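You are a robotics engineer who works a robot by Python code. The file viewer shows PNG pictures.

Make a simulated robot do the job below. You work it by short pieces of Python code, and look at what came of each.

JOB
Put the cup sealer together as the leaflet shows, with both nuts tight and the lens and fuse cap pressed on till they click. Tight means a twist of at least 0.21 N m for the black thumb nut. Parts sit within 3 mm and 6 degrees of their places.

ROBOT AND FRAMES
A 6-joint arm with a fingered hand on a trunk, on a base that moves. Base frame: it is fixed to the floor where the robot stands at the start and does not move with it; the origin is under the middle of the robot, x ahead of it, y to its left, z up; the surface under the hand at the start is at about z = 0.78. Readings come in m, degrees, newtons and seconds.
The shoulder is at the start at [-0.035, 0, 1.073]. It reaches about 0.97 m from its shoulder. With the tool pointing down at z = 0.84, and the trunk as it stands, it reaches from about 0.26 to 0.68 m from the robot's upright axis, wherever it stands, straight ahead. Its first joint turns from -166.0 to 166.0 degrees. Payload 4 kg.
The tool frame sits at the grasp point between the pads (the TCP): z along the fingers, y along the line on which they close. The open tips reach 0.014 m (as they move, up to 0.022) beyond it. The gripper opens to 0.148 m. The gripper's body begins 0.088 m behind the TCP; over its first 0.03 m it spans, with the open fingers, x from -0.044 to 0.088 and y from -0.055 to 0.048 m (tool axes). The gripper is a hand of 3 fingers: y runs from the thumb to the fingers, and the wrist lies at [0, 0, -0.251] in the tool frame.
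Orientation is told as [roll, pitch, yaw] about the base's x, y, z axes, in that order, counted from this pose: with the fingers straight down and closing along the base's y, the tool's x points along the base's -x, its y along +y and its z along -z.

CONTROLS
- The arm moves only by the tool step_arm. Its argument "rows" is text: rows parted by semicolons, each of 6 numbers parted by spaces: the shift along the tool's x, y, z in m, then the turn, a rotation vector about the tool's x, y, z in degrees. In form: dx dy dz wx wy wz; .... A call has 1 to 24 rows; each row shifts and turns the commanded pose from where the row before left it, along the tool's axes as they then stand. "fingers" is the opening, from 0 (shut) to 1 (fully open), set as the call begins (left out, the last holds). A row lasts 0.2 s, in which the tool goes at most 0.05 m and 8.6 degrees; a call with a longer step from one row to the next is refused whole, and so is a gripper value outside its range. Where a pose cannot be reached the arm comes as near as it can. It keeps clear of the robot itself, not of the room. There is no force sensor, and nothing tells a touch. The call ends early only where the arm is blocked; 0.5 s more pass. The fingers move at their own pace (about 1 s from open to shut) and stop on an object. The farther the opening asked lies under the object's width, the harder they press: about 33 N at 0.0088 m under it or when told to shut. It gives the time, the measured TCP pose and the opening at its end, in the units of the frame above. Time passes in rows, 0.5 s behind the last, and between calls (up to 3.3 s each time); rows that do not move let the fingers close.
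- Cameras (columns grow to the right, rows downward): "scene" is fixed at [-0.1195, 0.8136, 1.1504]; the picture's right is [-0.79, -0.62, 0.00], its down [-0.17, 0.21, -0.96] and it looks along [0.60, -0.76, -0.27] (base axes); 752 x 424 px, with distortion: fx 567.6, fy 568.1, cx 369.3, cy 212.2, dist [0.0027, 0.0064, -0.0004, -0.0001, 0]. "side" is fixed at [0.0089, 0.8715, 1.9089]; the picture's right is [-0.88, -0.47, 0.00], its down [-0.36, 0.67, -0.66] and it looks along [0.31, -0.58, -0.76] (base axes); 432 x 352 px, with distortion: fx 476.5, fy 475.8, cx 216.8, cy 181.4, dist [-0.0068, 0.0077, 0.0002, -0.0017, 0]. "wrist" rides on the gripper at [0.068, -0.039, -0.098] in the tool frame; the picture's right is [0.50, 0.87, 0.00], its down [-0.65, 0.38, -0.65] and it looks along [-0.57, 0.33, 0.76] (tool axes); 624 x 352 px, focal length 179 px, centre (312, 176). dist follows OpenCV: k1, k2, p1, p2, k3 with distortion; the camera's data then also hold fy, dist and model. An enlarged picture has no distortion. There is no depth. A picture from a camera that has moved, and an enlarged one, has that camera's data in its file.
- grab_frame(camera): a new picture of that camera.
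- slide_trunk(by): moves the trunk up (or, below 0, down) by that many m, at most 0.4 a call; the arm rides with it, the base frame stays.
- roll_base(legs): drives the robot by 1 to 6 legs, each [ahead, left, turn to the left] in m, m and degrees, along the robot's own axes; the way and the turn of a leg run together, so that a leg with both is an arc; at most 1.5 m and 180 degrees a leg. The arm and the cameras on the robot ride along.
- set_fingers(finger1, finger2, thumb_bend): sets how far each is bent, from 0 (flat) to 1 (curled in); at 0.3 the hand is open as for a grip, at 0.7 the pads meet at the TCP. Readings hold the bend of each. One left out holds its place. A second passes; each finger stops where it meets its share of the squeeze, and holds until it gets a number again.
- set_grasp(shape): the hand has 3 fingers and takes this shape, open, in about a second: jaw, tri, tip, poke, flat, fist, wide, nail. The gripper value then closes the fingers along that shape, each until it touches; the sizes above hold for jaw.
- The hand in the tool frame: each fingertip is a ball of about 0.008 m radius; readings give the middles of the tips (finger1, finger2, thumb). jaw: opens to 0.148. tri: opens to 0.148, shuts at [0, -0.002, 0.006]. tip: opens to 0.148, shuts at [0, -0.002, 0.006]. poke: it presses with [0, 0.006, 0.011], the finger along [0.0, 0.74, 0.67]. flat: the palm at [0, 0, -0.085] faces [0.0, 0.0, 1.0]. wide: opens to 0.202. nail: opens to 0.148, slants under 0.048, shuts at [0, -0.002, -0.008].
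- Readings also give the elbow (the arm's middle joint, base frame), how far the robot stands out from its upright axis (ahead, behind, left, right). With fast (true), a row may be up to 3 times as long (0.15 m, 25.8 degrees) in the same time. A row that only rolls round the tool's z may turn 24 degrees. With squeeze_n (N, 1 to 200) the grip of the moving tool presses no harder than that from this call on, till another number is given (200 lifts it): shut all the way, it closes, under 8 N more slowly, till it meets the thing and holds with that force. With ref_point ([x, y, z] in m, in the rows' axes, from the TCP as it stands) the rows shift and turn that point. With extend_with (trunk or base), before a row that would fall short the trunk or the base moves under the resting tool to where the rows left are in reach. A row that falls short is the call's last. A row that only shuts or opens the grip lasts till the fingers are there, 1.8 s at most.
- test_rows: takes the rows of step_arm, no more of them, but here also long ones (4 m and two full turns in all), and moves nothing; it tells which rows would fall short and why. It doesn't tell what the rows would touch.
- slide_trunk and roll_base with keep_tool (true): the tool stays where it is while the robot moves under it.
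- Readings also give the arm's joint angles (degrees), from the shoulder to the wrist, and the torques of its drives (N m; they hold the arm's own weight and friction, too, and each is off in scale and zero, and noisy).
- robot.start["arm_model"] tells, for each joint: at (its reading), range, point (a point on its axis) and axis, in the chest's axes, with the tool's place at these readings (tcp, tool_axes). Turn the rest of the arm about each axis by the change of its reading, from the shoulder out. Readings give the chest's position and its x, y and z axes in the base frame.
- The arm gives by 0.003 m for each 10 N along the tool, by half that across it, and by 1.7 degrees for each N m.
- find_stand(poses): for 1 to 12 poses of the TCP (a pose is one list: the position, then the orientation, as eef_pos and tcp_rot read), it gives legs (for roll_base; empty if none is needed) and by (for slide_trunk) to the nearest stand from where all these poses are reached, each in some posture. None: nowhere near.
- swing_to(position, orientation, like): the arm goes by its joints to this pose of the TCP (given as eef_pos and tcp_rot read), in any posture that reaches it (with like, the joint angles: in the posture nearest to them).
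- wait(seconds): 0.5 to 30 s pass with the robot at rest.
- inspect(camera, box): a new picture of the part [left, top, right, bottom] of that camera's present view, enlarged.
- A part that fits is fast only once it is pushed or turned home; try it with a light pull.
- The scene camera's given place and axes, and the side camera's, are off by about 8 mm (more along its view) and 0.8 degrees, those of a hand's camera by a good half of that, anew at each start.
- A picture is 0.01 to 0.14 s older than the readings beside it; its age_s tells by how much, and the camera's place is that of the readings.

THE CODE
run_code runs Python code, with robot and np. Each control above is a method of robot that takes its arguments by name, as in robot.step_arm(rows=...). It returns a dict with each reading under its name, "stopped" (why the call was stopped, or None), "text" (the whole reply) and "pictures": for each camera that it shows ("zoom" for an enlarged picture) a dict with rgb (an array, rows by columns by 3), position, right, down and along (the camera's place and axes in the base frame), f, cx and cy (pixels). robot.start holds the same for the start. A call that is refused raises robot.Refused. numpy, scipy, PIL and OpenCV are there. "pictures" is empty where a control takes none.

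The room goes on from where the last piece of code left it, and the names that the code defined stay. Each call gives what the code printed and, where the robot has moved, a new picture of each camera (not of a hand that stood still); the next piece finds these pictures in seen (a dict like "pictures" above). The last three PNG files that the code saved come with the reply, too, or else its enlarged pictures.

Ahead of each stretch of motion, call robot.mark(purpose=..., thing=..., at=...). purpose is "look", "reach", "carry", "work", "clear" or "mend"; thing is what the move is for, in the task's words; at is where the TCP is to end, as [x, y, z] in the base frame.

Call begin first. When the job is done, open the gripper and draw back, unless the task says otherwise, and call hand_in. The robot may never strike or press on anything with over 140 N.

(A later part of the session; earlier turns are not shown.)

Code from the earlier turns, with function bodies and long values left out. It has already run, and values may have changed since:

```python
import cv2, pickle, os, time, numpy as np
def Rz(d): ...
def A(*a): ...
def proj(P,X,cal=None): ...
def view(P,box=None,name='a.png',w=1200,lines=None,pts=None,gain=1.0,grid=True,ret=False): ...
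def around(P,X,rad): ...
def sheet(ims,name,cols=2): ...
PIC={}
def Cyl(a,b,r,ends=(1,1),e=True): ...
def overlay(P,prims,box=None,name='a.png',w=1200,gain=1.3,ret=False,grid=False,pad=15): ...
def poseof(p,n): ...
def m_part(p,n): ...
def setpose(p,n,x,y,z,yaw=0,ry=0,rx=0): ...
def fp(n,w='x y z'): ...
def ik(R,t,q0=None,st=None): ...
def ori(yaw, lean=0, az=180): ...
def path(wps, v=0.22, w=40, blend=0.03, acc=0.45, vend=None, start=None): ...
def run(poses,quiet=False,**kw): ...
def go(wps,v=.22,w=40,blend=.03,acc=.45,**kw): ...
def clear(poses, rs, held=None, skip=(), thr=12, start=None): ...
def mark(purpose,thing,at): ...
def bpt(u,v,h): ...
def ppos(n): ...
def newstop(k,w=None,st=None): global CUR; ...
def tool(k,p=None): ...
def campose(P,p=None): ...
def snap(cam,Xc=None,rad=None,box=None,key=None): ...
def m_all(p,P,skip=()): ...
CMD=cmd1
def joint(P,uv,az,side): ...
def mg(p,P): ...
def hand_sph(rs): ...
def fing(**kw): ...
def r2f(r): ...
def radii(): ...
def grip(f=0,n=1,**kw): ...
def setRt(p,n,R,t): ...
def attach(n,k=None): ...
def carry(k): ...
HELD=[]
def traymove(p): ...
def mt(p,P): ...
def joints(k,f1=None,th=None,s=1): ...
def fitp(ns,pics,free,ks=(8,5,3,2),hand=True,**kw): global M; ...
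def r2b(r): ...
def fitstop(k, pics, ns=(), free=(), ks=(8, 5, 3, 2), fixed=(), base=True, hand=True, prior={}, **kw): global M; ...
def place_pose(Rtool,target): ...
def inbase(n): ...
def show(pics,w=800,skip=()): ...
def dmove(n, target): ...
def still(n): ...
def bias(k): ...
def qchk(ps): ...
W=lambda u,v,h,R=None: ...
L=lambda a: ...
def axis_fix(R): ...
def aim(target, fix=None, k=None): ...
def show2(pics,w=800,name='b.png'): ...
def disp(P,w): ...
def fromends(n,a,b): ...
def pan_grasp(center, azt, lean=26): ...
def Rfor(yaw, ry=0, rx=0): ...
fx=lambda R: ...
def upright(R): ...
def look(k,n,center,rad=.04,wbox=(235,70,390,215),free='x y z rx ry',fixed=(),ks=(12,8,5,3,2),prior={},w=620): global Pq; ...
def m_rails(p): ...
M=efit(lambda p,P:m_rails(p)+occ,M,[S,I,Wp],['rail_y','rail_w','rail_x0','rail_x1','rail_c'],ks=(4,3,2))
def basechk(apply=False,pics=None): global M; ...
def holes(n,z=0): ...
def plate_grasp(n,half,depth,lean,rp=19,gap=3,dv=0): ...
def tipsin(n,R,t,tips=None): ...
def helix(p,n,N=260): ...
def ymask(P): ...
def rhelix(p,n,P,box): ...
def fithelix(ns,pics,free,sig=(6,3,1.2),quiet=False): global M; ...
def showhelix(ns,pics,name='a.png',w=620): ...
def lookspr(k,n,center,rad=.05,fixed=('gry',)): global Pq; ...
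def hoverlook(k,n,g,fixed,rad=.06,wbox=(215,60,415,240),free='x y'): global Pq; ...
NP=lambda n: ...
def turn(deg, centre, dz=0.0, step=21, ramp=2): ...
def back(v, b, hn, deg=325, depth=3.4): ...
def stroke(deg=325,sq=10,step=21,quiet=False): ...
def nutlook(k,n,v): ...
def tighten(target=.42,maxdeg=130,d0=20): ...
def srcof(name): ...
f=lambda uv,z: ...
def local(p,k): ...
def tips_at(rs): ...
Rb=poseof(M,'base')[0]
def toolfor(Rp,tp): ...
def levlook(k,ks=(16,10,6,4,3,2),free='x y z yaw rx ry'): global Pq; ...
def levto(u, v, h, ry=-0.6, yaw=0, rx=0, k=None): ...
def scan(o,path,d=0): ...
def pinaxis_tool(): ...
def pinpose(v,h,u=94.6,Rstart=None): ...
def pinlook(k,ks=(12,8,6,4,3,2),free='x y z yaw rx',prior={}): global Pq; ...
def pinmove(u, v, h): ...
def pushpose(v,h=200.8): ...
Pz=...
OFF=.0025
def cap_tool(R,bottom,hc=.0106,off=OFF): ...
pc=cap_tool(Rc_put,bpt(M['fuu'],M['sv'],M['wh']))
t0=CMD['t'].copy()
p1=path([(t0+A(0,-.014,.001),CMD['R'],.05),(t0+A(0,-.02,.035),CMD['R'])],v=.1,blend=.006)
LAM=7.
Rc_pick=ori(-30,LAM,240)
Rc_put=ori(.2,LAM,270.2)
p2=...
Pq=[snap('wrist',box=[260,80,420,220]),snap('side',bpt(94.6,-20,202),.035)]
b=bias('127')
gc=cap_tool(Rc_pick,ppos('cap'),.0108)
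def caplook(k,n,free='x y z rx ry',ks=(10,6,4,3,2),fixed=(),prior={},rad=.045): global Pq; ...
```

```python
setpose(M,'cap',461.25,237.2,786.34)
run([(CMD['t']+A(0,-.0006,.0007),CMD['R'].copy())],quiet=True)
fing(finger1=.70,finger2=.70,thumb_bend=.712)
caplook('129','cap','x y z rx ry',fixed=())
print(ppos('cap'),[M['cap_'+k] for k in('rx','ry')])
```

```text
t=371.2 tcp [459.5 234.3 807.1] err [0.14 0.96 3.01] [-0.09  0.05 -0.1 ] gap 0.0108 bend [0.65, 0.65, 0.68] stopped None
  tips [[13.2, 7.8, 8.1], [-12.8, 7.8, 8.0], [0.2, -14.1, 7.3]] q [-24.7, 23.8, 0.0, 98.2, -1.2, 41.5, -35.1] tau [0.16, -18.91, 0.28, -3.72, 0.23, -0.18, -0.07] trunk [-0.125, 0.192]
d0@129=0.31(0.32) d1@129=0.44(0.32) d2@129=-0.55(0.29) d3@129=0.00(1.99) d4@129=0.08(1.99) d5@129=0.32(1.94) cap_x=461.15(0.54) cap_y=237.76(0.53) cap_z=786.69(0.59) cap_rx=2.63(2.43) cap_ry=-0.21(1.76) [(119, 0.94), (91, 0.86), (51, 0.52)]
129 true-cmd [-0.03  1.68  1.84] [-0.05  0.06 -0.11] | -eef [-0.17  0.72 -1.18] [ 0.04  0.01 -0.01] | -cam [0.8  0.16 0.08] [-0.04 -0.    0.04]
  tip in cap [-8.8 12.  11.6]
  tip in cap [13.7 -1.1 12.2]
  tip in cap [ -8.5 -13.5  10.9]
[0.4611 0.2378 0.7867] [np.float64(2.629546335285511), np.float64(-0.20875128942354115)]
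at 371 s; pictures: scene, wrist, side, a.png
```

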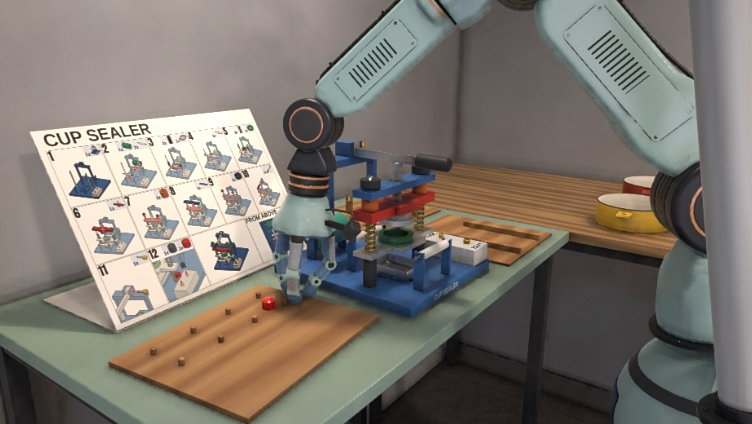

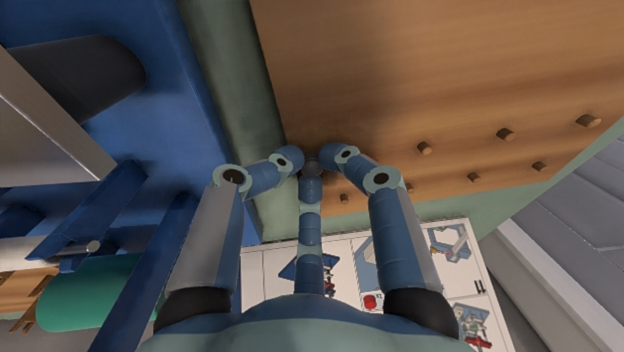

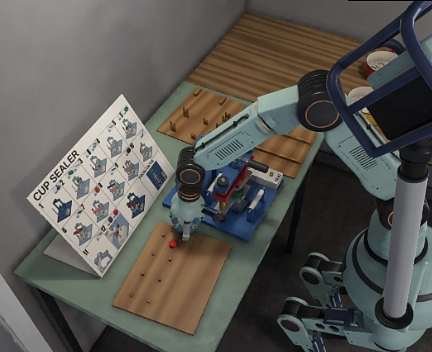

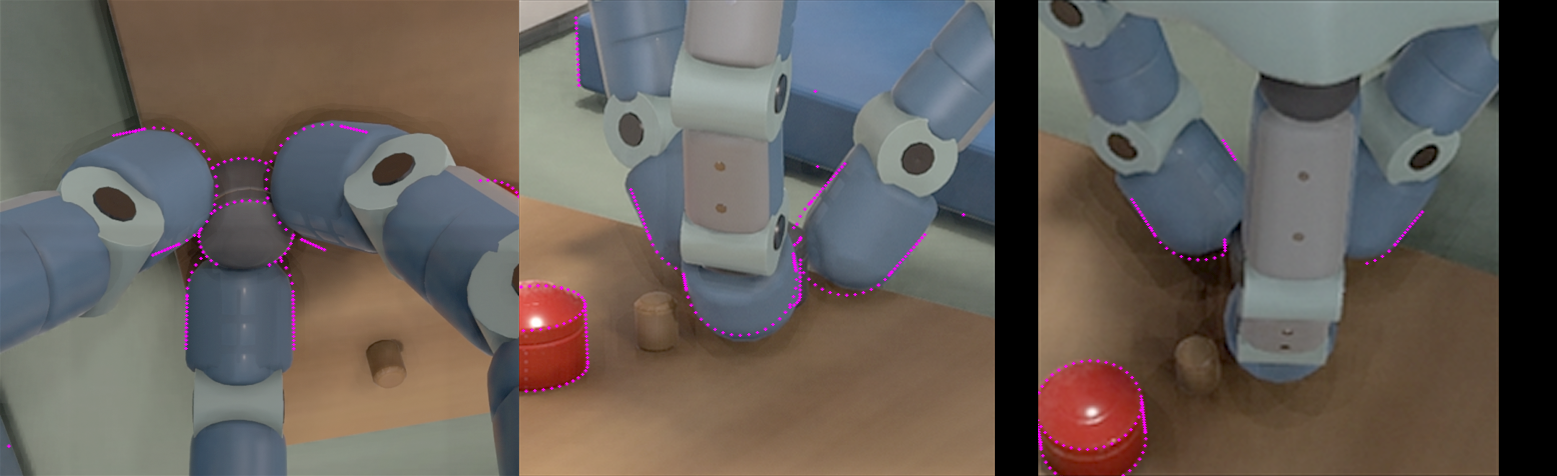

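```python
attach('cap','129');mark('carry','fuse cap',cap_tool(Rc_put,bpt(M['fuu'],M['sv'],M['wh'])))
go([(CMD['t']+A(0,0,.028),CMD['R'])],v=.04)
caplook('130','cap','x y z rx ry',ks=(24,16,10,6,4,3,2))
print(ppos('cap'),[M['cap_'+k] for k in('rx','ry')])
```

```text
t=372.4 tcp [458.4 234.2 830.8] err [-0.96  0.86 -1.29] [ 0.   0.  -0.1] gap 0.0104 bend [0.64, 0.64, 0.7] stopped None
  tips [[12.8, 10.2, 9.2], [-13.8, 9.3, 9.1], [-0.3, -12.2, 8.8]] q [-24.9, 21.4, 0.0, 97.4, -1.2, 44.6, -34.9] tau [0.61, -19.68, 0.18, -4.44, 0.21, -0.06, -0.04] trunk [-0.125, 0.192]
d0@130=0.19(0.30) d1@130=-0.53(0.27) d2@130=-0.01(0.27) d3@130=-0.29(1.94) d4@130=0.08(1.97) d5@130=-0.15(1.62) cap_x=462.70(0.47) cap_y=237.08(0.54) cap_z=810.43(0.50) cap_rx=0.24(2.78) cap_ry=-10.56(1.44) [(128, 1.23), (100, 1.01), (63, 0.57)]
130 true-cmd [-0.35  0.09 -1.26] [ 0.05 -0.03 -0.12] | -eef [ 0.61 -0.76  0.03] [ 0.05 -0.03 -0.02] | -cam [-0.23 -0.3  -0.04] [-0.08  0.04 -0.  ]
in hand [-1.37  2.46 20.85]
  tip in cap [-6.7 12.6 13.9]
  tip in cap [15.5 -1.6  9.8]
  tip in cap [ -7.  -13.3  11.7]
[0.4627 0.2371 0.8104] [np.float64(0.24003036673840286), np.float64(-10.555031637846682)]
at 372 s; pictures: scene, wrist, side, a.png
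```

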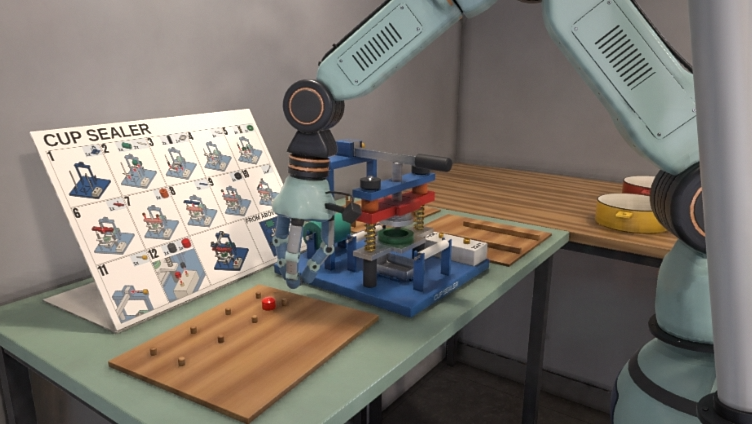

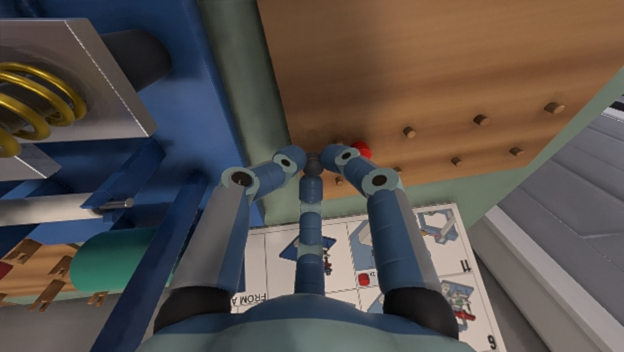

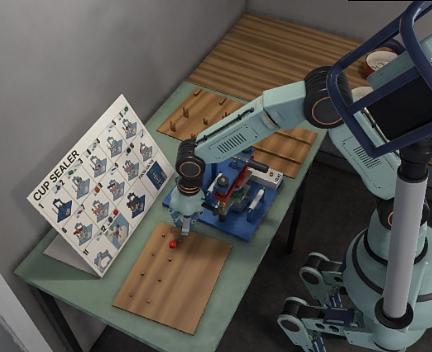

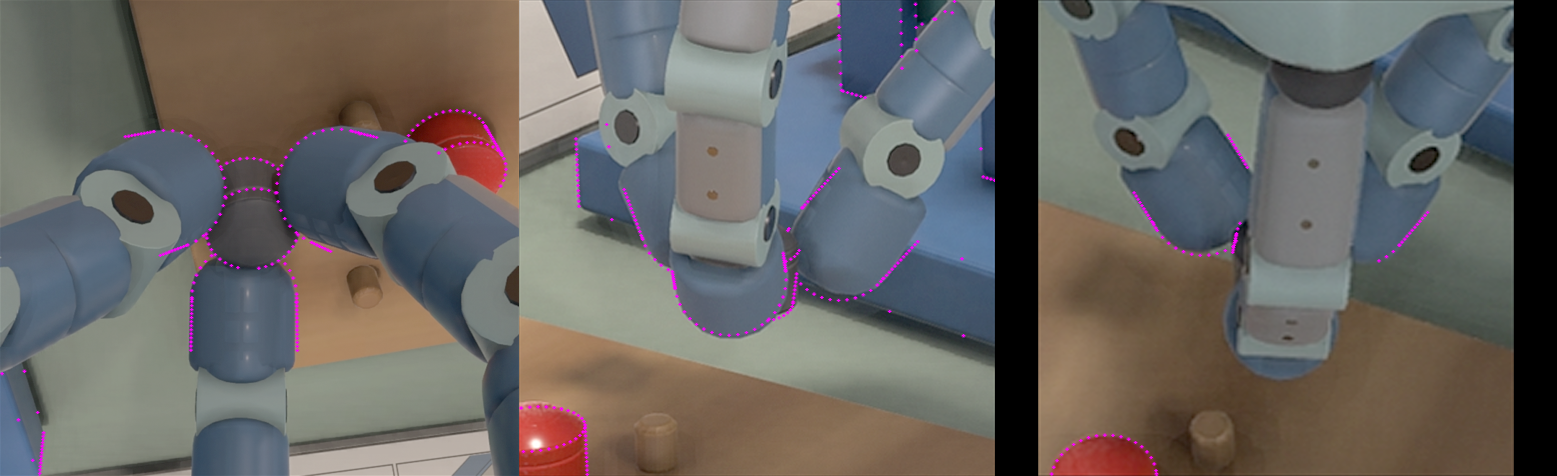

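```python
ims=[]
cc=A(.46125,.2372,.7934)
for k,c in(('wr128',cc),('wr129',cc),('wr130',ppos('cap')+A(0,0,.007)),('sc127',cc),('sc130',ppos('cap')+A(0,0,.007)),('si130',ppos('cap')+A(0,0,.007))):
    P=PIC[k];ims.append(view(P,[int(x) for x in around(P,c,.015)],w=520,ret=True,gain=2.6))
sheet(ims,'a.png',3)
```

```text
at 372 s; pictures: a.png
```

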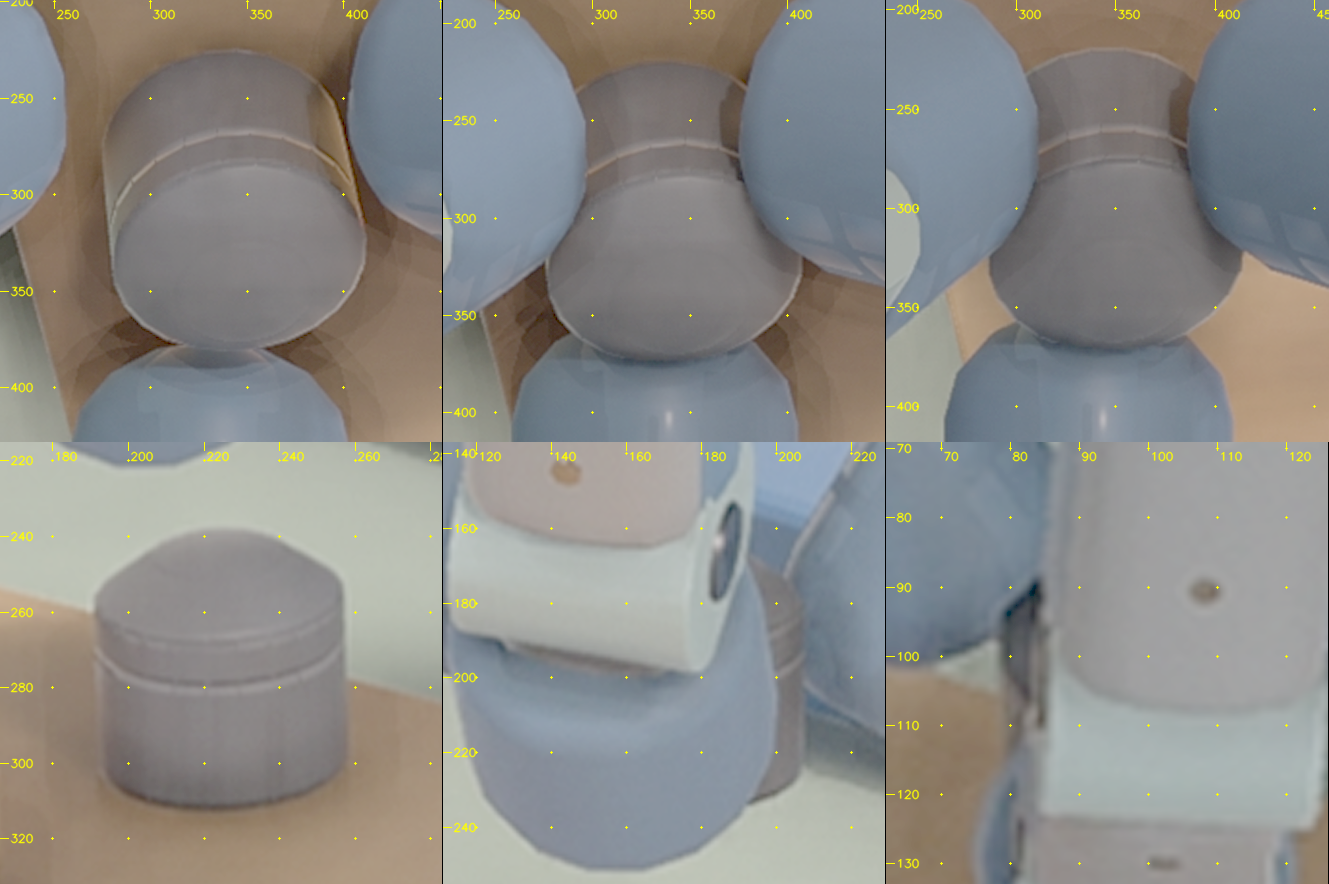

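```python
_local1=local
def local(p,k):
    if k in('lens','cap'): return [Cyl([0,0,0],[0,0,p[k+'_h']],p[k+'_r'],(1,1))]
    return _local1(p,k)
P=PIC['wr130']
def feat(P,n):
    R,t=poseof(M,n);cp=campose(P)[0];d=R.T@(cp-t);d[2]=0;d/=np.linalg.norm(d);r=M[n+'_r']*1e-3;h=M[n+'_h']*1e-3
    return proj(P,[t+R@(d*r),t+R@(d*r+A(0,0,h)),t+R@(-d*r+A(0,0,h))]).round(1).tolist()
setpose(M,'cap',460.9,237.2,810.1)
for it in range(1): fitp(['cap'],[PIC['wr130'],PIC['sc130'],PIC['si130']],fp('cap','x y z'),ks=(4,3,2))
print(feat(P,'cap'))
fitp(['cap'],[PIC['wr130'],PIC['sc130'],PIC['si130']],fp('cap','x y z rx ry'),ks=(2.5,2))
print(feat(P,'cap'));attach('cap','130');print(HELD[2]*1e3);tipsin('cap',*tool('130'))
ims=[]
for k in('wr130','sc130'):
    P=PIC[k];ims.append(overlay(P,m_part(M,'cap'),[int(x) for x in around(P,ppos('cap')+A(0,0,.007),.015)],w=600,ret=True,gain=2.4))
sheet(ims,'a.png',2)
```

```text
cap_x=461.40(0.30) cap_y=236.98(0.16) cap_z=810.55(0.37) [(35, 0.93), (16, 0.41), (6, 0.23)]
[[332.5, 219.0], [342.3, 277.3], [358.0, 371.3]]
cap_x=461.46(0.38) cap_y=236.97(0.40) cap_z=810.58(0.40) cap_rx=-0.09(2.30) cap_ry=-0.92(2.00) [(35, 0.89), (17, 0.44), (6, 0.14)]
[[332.1, 218.9], [342.0, 276.0], [358.5, 371.3]]
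[-0.3501  1.7661 20.6227]
  tip in cap [-7.7 12.6 12.5]
  tip in cap [14.9 -1.5 12.1]
  tip in cap [ -7.6 -13.2  10.1]
at 372 s; pictures: a.png
```

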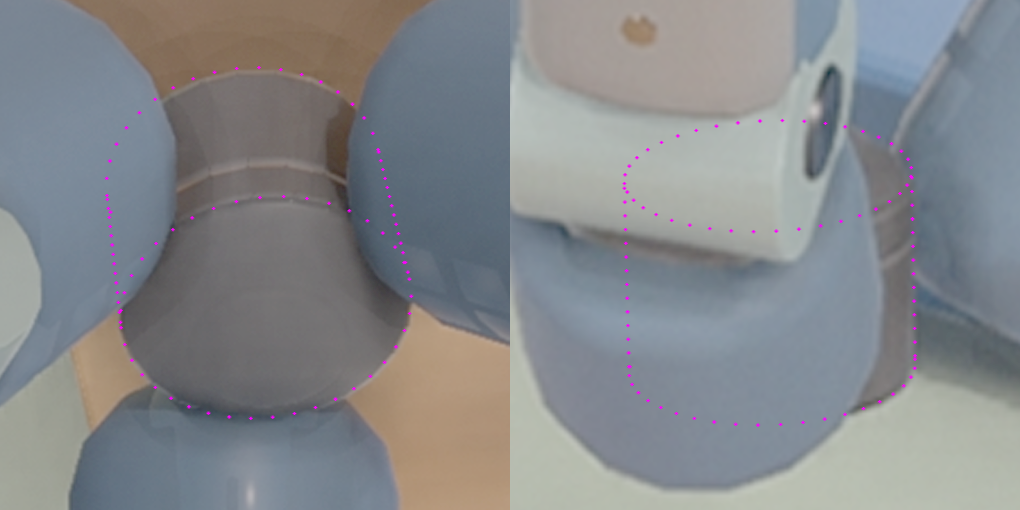

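```python
def puttool(R,bottom): return bottom-R@HELD[2]
Rc_put=Rz(30.2)@CMD['R']
hv=puttool(Rc_put,bpt(M['fuu'],M['sv'],45));bb=A(-.0005,.0005,-.001)
ps=path([(A(.44,.225,1.04),CMD['R']),(A(.40,.08,1.075),Rz(12)@CMD['R']),(A(.378,-.085,1.045),Rc_put),(hv-bb+A(0,-.018,.035),Rc_put),(hv-bb,Rc_put,.06)],v=.2,acc=.35,blend=[.06,.06,.06,.015])
clear([(t+bb,R) for t,R in ps],[16,16,12],held=HELD,thr=22);qchk(ps)
```

```text
rows 23 near: ['blu/palm-95 7.8 @23.0', 'base89/HELD 8.9 @23.0', 'nutB/palm-95 10.4 @23.0', 'red/knuckle150 12.2 @23.0', 'base89/pad270 12.8 @23.0', 'base87/HELD 15.3 @23.0', 'base87/pad270 16.4 @23.0', 'gry/pad150 20.6 @23.0', 'slB/palm-95 20.8 @23.0', 'base41/palm-95 21.4 @23.0']
q min [ -26.   -6.   -0.   86.   -1.   46. -113.    0.] max [ 18.  20.   0. 116.  13.  78. -34.   0.] max step [ 6.  3.  0.  4.  2.  6. 11.  0.]
at 372 s; pictures: none, as the robot has not moved
```

```python
run(ps)
FX=['blu','red','nutB','gry','slB','r2','r1']
def caplook2(k,n,u,free='x y z',ks=(6,4,3,2)):
    global Pq
    newstop(k)
    if HELD: carry(k)
    c=bpt(u,M['sv'],45)
    Pq=[snap('wrist',box=[262,115,368,221]),snap('scene',c,.04),snap('side',c,.045)]
    fitstop(k,[snap('wrist',box=[200,10,500,240],key='zw')]+Pq[1:],fixed=FX,ks=(8,5,3,2))
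    if HELD: carry(k)
    fitp([n],Pq,fp(n,free),ks=ks)
    if HELD: attach(n,k);print('in hand',(HELD[2]*1e3).round(2))
    inbase(n);print('stud',round(u,2),round(M['sv'],2));tipsin(n,*tool(k))
    bs=[[int(x) for x in around(P,bpt(u,M['sv'],40),.022)] for P in Pq]
    sheet([overlay(P,m_all(M,P),bx_,w=520,ret=True,gain=1.7) for P,bx_ in zip(Pq,bs)]+[view(P,bx_,w=520,ret=True,gain=1.7,grid=False) for P,bx_ in zip(Pq,bs)],'a.png',3)
caplook2('131','cap',M['fuu'])
```

```text
t=377.3 tcp [377.6 -55.5 864.7] err [-0.01 -0.12 -0.29] [-0.2 -0.  -0.1] gap 0.0104 bend [0.64, 0.64, 0.7] stopped None
  tips [[12.8, 10.2, 9.2], [-13.8, 9.3, 9.1], [-0.3, -12.2, 8.8]] q [12.8, 5.1, 0.0, 116.5, 12.4, 49.1, -111.0] tau [2.61, -15.34, 0.43, -4.22, 0.27, 0.02, -0.05] trunk [-0.125, 0.192]
d0@131=-0.59(0.06) d1@131=-0.52(0.08) d2@131=-0.51(0.12) d3@131=0.16(1.00) d4@131=0.88(0.91) d5@131=1.14(0.45) [(1177, 0.93), (68, 0.87), (22, 0.68)]
131 true-cmd [-1.03 -1.11 -0.84] [-0.14  0.14 -0.05] | -eef [-1.02 -0.99 -0.54] [0.06 0.14 0.05] | -cam [-0.16 -0.06 -0.48] [-0.04 -0.04  0.08]
cap_x=377.25(0.19) cap_y=-52.01(0.18) cap_z=844.15(0.18) [(34, 0.84), (30, 0.41), (7, 0.68)]
in hand [-0.73  2.06 20.4 ]
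cap in base [ -12.1  -128.53   45.41] yaw,ry,rx [30.06 -0.69 -0.19]
stud -11.91 -127.14
  tip in cap [-8.2 12.6 12.3]
  tip in cap [14.4 -1.6 11.9]
  tip in cap [ -8.  -13.3   9.9]
at 377 s; pictures: scene, wrist, side, a.png
```

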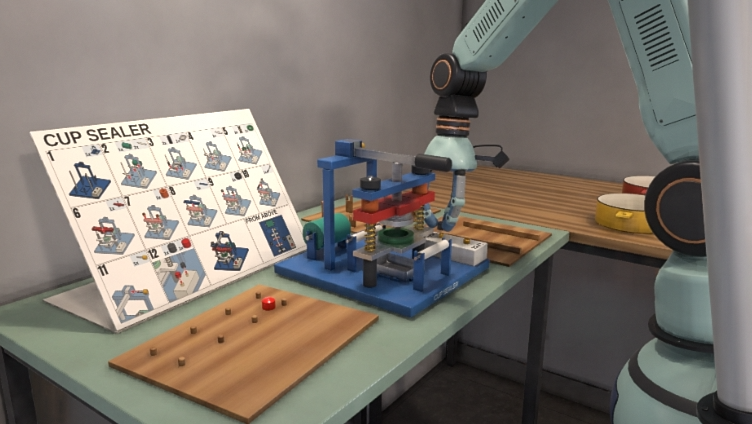

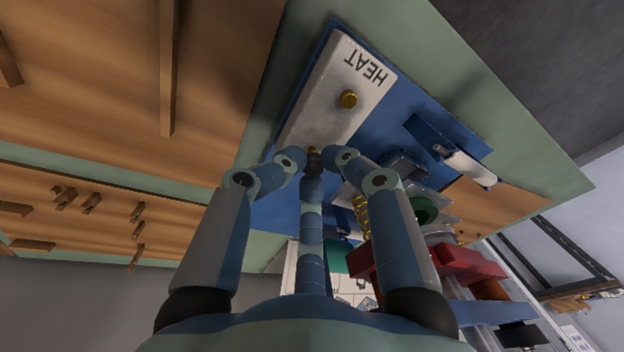

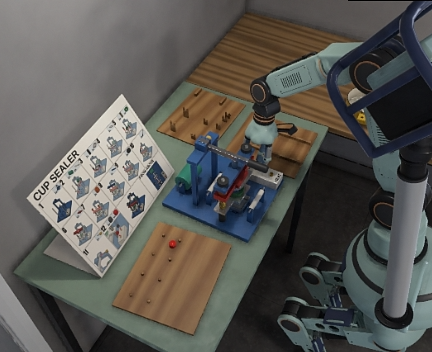

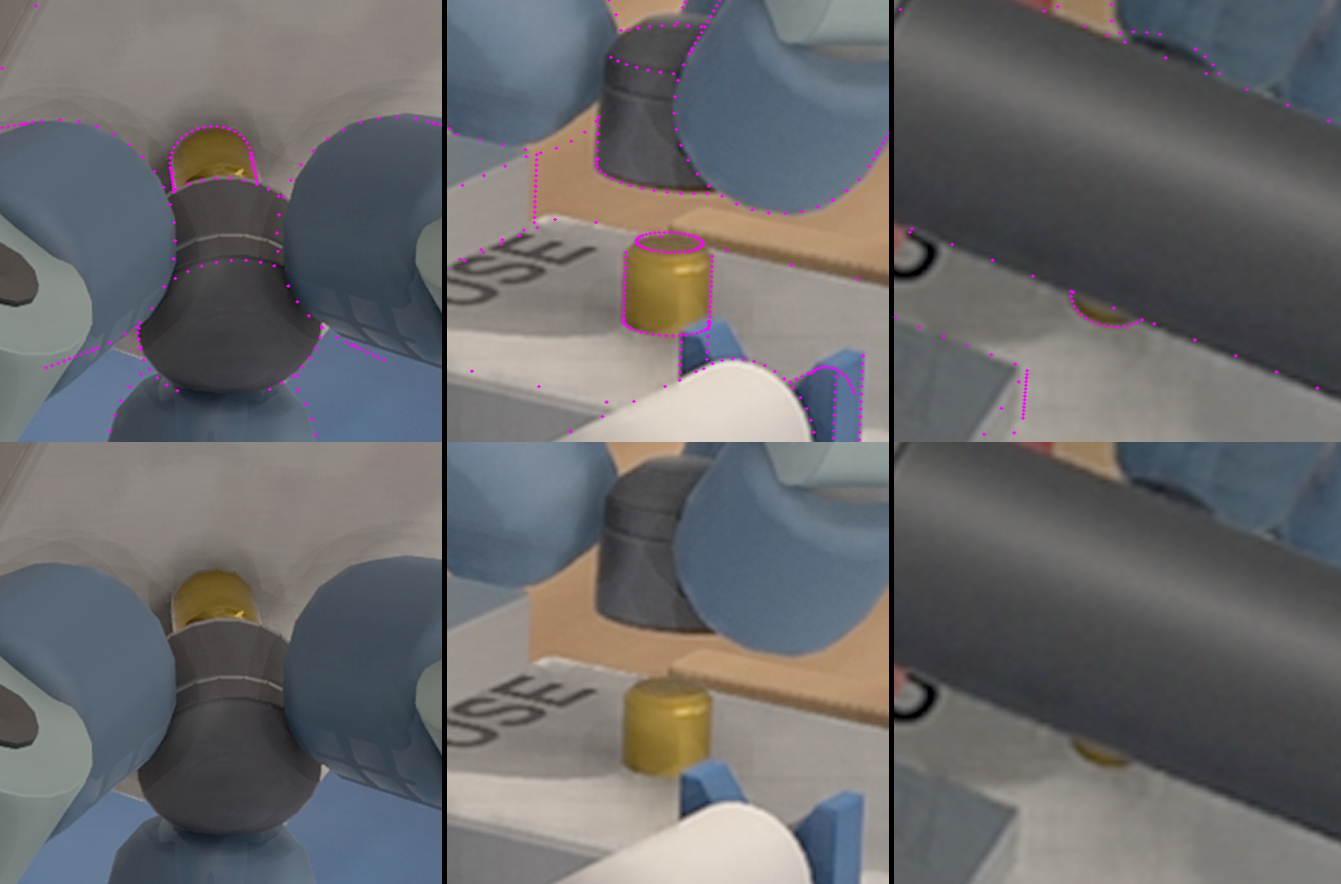

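```python
def capmove(n,u,h,du=0,dv=0):
    o=(ppos(n)-bpt(0,0,0))@Rb*1e3
    return CMD['t']+Rb@A(u+du-o[0],M['sv']+dv-o[1],h-o[2])*1e-3
go([(capmove('cap',M['fuu'],42.5),CMD['R']),(capmove('cap',M['fuu'],39.2),CMD['R'])],v=.02,blend=.001)
caplook2('132','cap',M['fuu'])
```

```text
t=378.1 tcp [377.  -52.2 859.4] err [-0.8   1.79  0.62] [-0.2 -0.  -0.1] gap 0.0104 bend [0.64, 0.64, 0.7] stopped None
  tips [[12.8, 10.2, 9.2], [-13.8, 9.3, 9.1], [-0.3, -12.2, 8.8]] q [12.4, 5.6, 0.0, 117.1, 12.5, 48.0, -110.8] tau [2.62, -14.7, 0.25, -4.37, 0.26, 0.02, -0.07] trunk [-0.125, 0.192]
d0@132=0.15(0.06) d1@132=-0.63(0.08) d2@132=-0.79(0.12) d3@132=0.13(1.02) d4@132=0.32(0.91) d5@132=1.65(0.47) [(1117, 0.98), (59, 0.88), (32, 0.54)]
132 true-cmd [-1.18  0.53 -0.6 ] [-0.17  0.09 -0.04] | -eef [-0.38 -1.26 -1.22] [0.03 0.09 0.06] | -cam [ 0.69  0.   -0.35] [-0.02 -0.06  0.13]
cap_x=377.23(0.18) cap_y=-49.02(0.15) cap_z=838.13(0.17) [(35, 0.46), (32, 0.26), (0, 0)]
in hand [-0.65  2.02 20.44]
cap in base [ -12.11 -125.55   39.39] yaw,ry,rx [30.07 -0.72 -0.24]
stud -11.91 -127.14
  tip in cap [-8.1 12.6 12.3]
  tip in cap [14.5 -1.6 11.9]
  tip in cap [ -7.9 -13.3   9.9]
at 378 s; pictures: scene, wrist, side, a.png
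```

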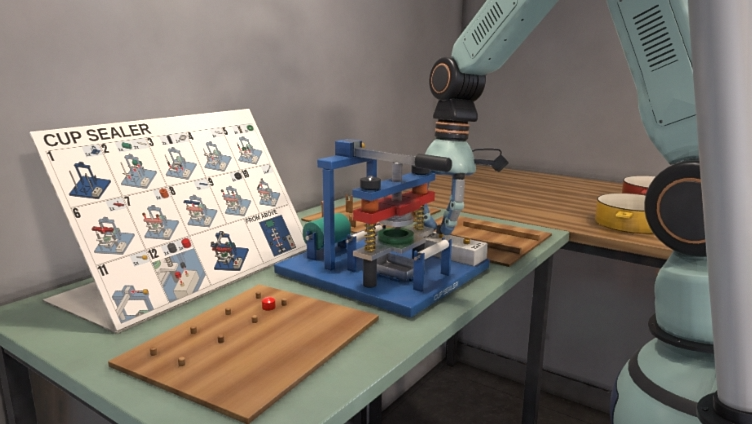

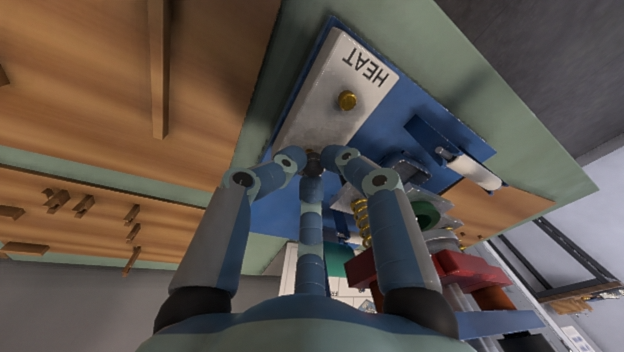

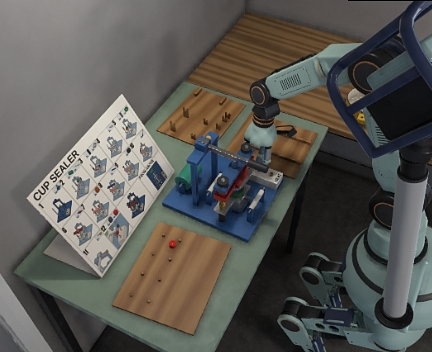

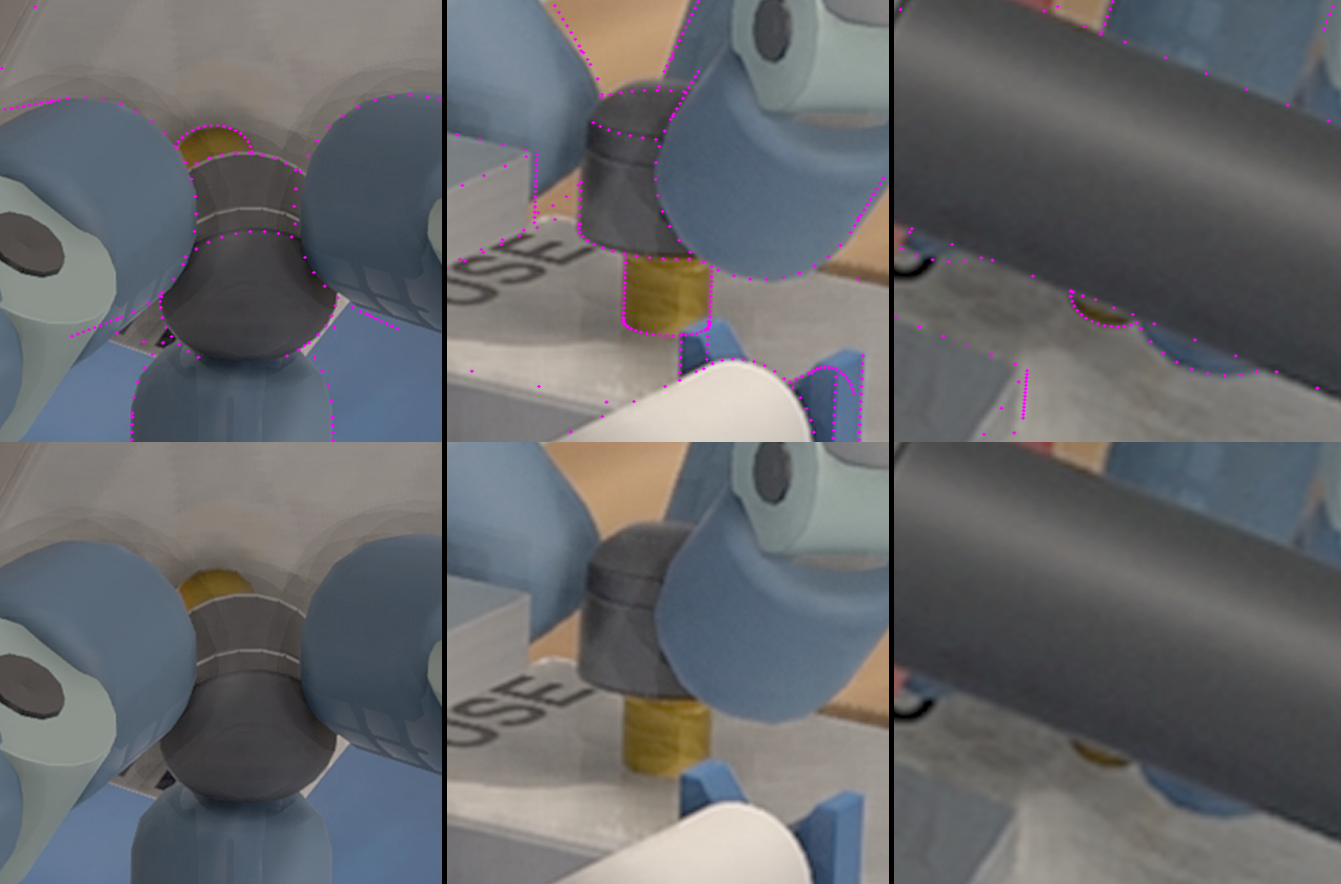

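```python
go([(capmove('cap',M['fuu'],38.3,dv=.25),CMD['R'])],v=.012)
caplook2('133','cap',M['fuu'])
```

```text
t=378.6 tcp [378.  -52.9 857.1] err [-0.01  2.42 -0.59] [-0.2 -0.  -0.1] gap 0.0104 bend [0.64, 0.64, 0.7] stopped None
  tips [[12.8, 10.2, 9.2], [-13.8, 9.3, 9.1], [-0.3, -12.2, 8.8]] q [12.5, 5.8, 0.0, 117.0, 12.6, 47.9, -111.0] tau [2.23, -14.56, 0.21, -4.22, 0.24, -0.02, -0.04] trunk [-0.125, 0.192]
d0@133=0.18(0.06) d1@133=-0.52(0.08) d2@133=-0.34(0.12) d3@133=0.21(1.01) d4@133=0.30(0.92) d5@133=0.43(0.46) [(1083, 0.94), (60, 0.88), (32, 0.47)]
133 true-cmd [-0.85  0.8  -0.5 ] [-0.14  0.09 -0.08] | -eef [-0.84 -1.63  0.09] [0.06 0.1  0.02] | -cam [ 1.2   0.59 -0.77] [-0.03 -0.06  0.03]
cap_x=377.77(0.19) cap_y=-50.07(0.16) cap_z=837.15(0.17) [(34, 0.6), (31, 0.32), (0, 0)]
in hand [-0.65  2.03 20.43]
cap in base [ -11.58 -126.6    38.41] yaw,ry,rx [30.03 -0.73 -0.21]
stud -11.91 -127.14
  tip in cap [-8.1 12.6 12.3]
  tip in cap [14.5 -1.6 11.9]
  tip in cap [ -8.  -13.3   9.9]
at 379 s; pictures: scene, wrist, side, a.png
```

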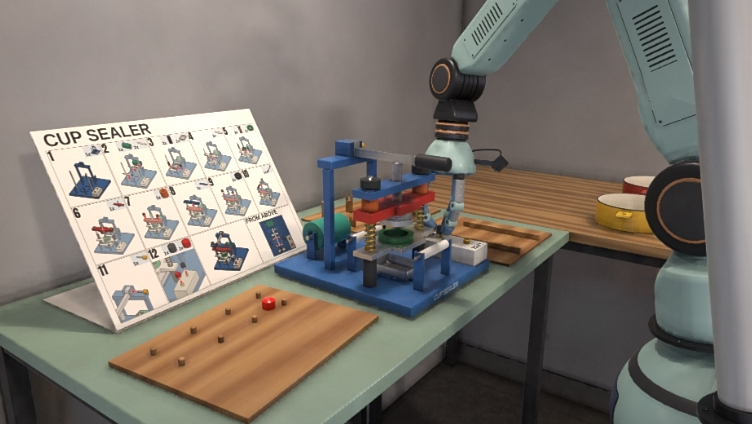

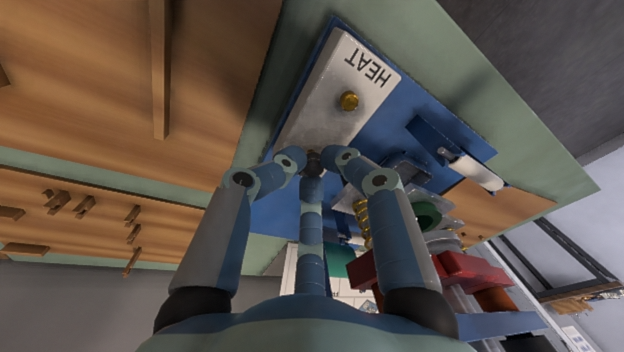

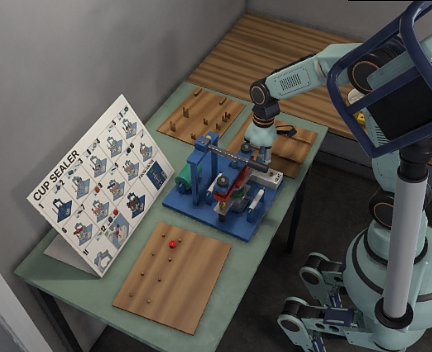

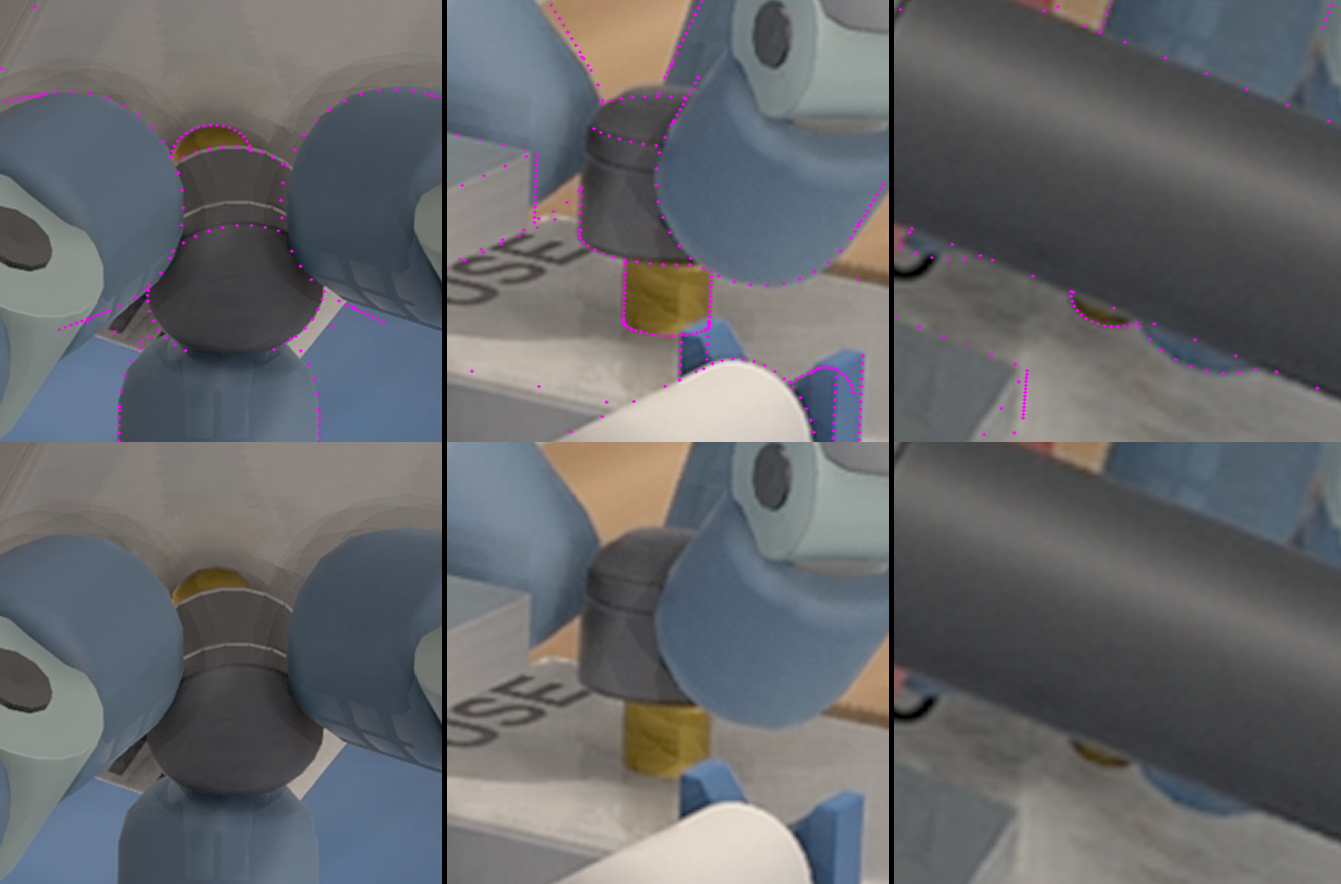

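```python
mark('work','fuse cap',capmove('cap',M['fuu'],29.6))
go([(capmove('cap',M['fuu'],37.6),CMD['R']),(capmove('cap',M['fuu'],33),CMD['R'])],v=.01,blend=.0004)
caplook2('134','cap',M['fuu'],ks=(10,6,4,3,2))
```

```text
t=379.5 tcp [376.5 -53.8 853.4] err [-1.18  2.06  1.12] [-0.2 -0.  -0.1] gap 0.0104 bend [0.64, 0.64, 0.7] stopped None
  tips [[12.8, 10.2, 9.2], [-13.8, 9.3, 9.1], [-0.3, -12.2, 8.8]] q [12.6, 6.2, 0.0, 117.3, 12.7, 47.1, -111.3] tau [2.02, -14.8, 0.38, -4.27, 0.19, 0.03, -0.02] trunk [-0.125, 0.192]
d0@134=0.12(0.05) d1@134=-0.52(0.09) d2@134=-0.50(0.12) d3@134=-0.20(1.05) d4@134=0.71(0.95) d5@134=0.65(0.48) [(1016, 1.0), (65, 0.76), (40, 0.59)]
134 true-cmd [-1.01  0.95  0.15] [-0.15  0.08 -0.08] | -eef [ 0.17 -1.11 -0.96] [0.05 0.08 0.02] | -cam [ 0.07  0.08 -0.04] [-0.07 -0.    0.06]
cap_x=377.22(0.18) cap_y=-50.54(0.14) cap_z=832.39(0.16) [(34, 0.31), (34, 0.34), (10, 0.34)]
in hand [-0.59  1.95 20.43]
cap in base [ -12.13 -127.06   33.65] yaw,ry,rx [30.03 -0.74 -0.23]
stud -11.91 -127.14
  tip in cap [-8.  12.6 12.3]
  tip in cap [14.6 -1.5 11.9]
  tip in cap [ -7.9 -13.3   9.9]
at 380 s; pictures: scene, wrist, side, a.png
```

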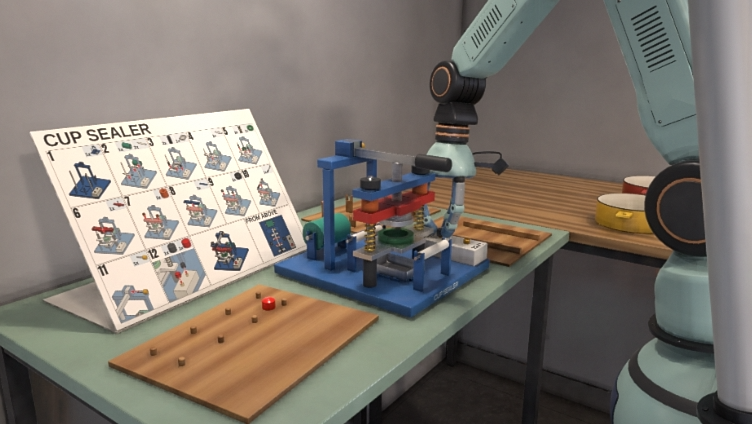

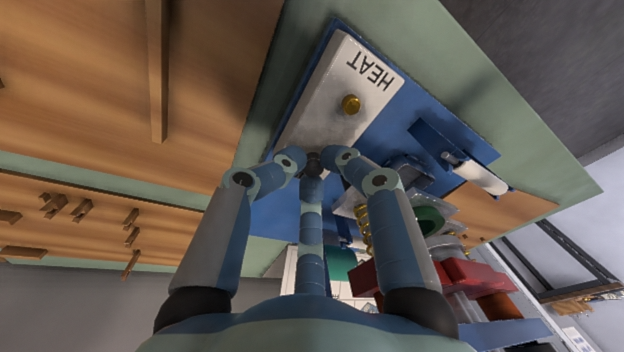

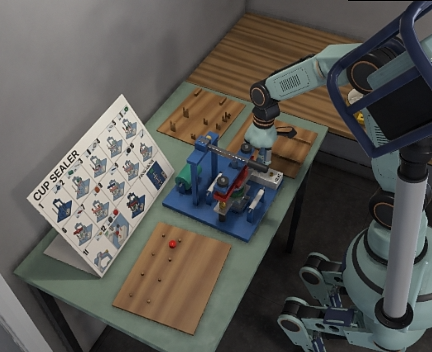

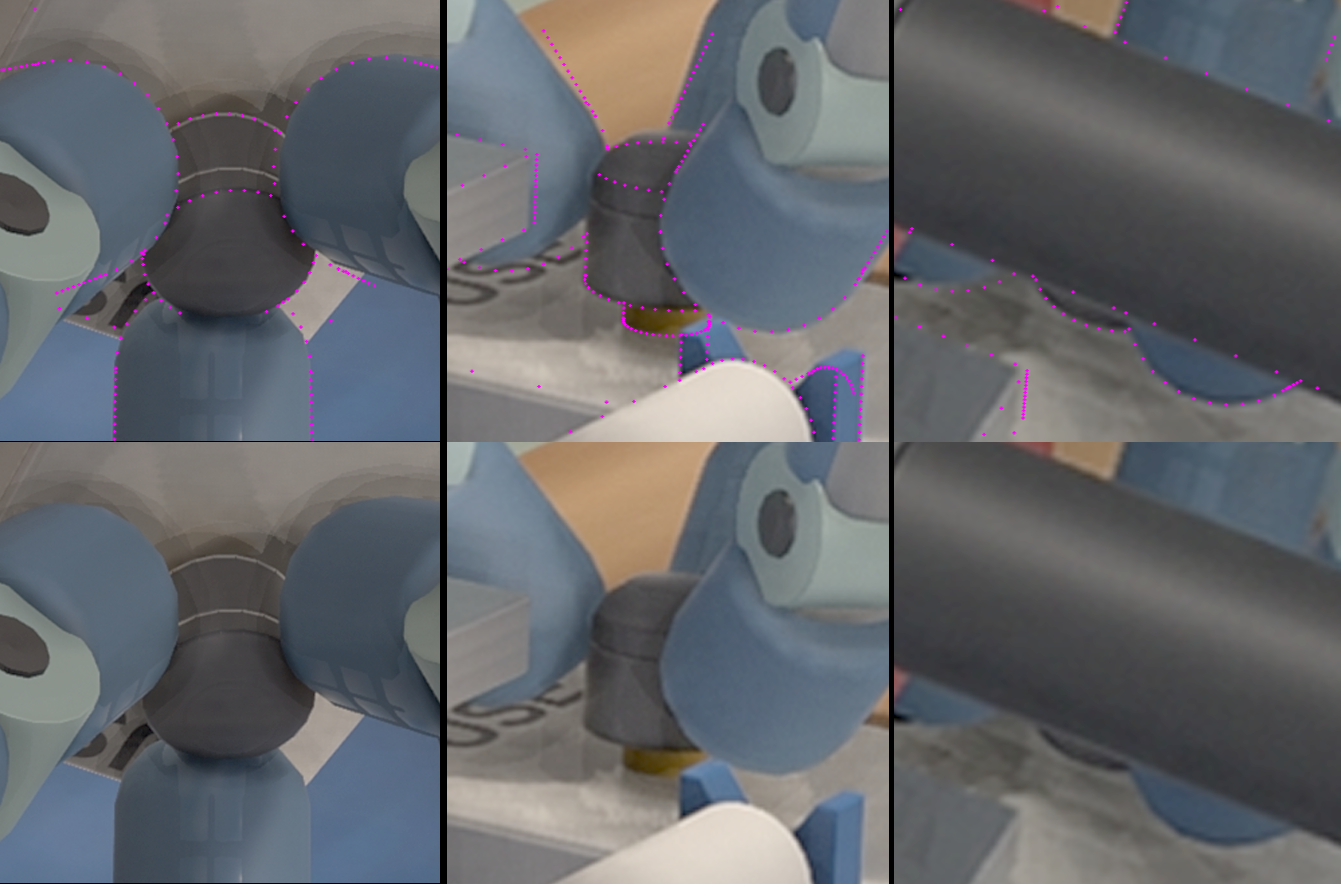

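```python
go([(capmove('cap',M['fuu'],28.2),CMD['R'])],v=.008)
caplook2('135','cap',M['fuu'],ks=(14,10,6,4,3,2))
```

```text
t=380.6 tcp [377.9 -54.8 849.9] err [-0.    1.14  3.07] [-0.2 -0.1 -0.1] gap 0.0099 bend [0.64, 0.64, 0.7] stopped None
  tips [[12.8, 10.2, 9.2], [-13.8, 9.3, 9.1], [-0.2, -11.3, 7.7]] q [12.5, 6.7, 0.0, 117.5, 12.9, 46.5, -111.4] tau [1.99, -12.11, 0.23, -2.73, 0.1, 0.01, 0.03] trunk [-0.125, 0.192]
d0@135=-0.66(0.05) d1@135=0.12(0.09) d2@135=-0.90(0.12) d3@135=0.14(0.97) d4@135=1.02(0.95) d5@135=1.27(0.48) [(911, 0.99), (67, 0.68), (45, 0.62)]
135 true-cmd [-0.7   1.38  1.49] [-0.15  0.01 -0.09] | -eef [-0.7   0.25 -1.57] [0.05 0.11 0.01] | -cam [-0.63  0.   -0.23] [-0.04  0.01  0.13]
cap_x=377.39(0.22) cap_y=-50.10(0.18) cap_z=829.75(0.19) [(34, 1.35), (29, 0.61), (10, 0.29)]
in hand [-0.19  2.2  18.97]
cap in base [ -11.96 -126.63   31.01] yaw,ry,rx [30.02 -0.81 -0.26]
stud -11.91 -127.14
  tip in cap [-7.7 12.3 10.8]
  tip in cap [14.9 -1.8 10.4]
  tip in cap [ -7.3 -12.8   9.6]
at 381 s; pictures: scene, wrist, side, a.png
```

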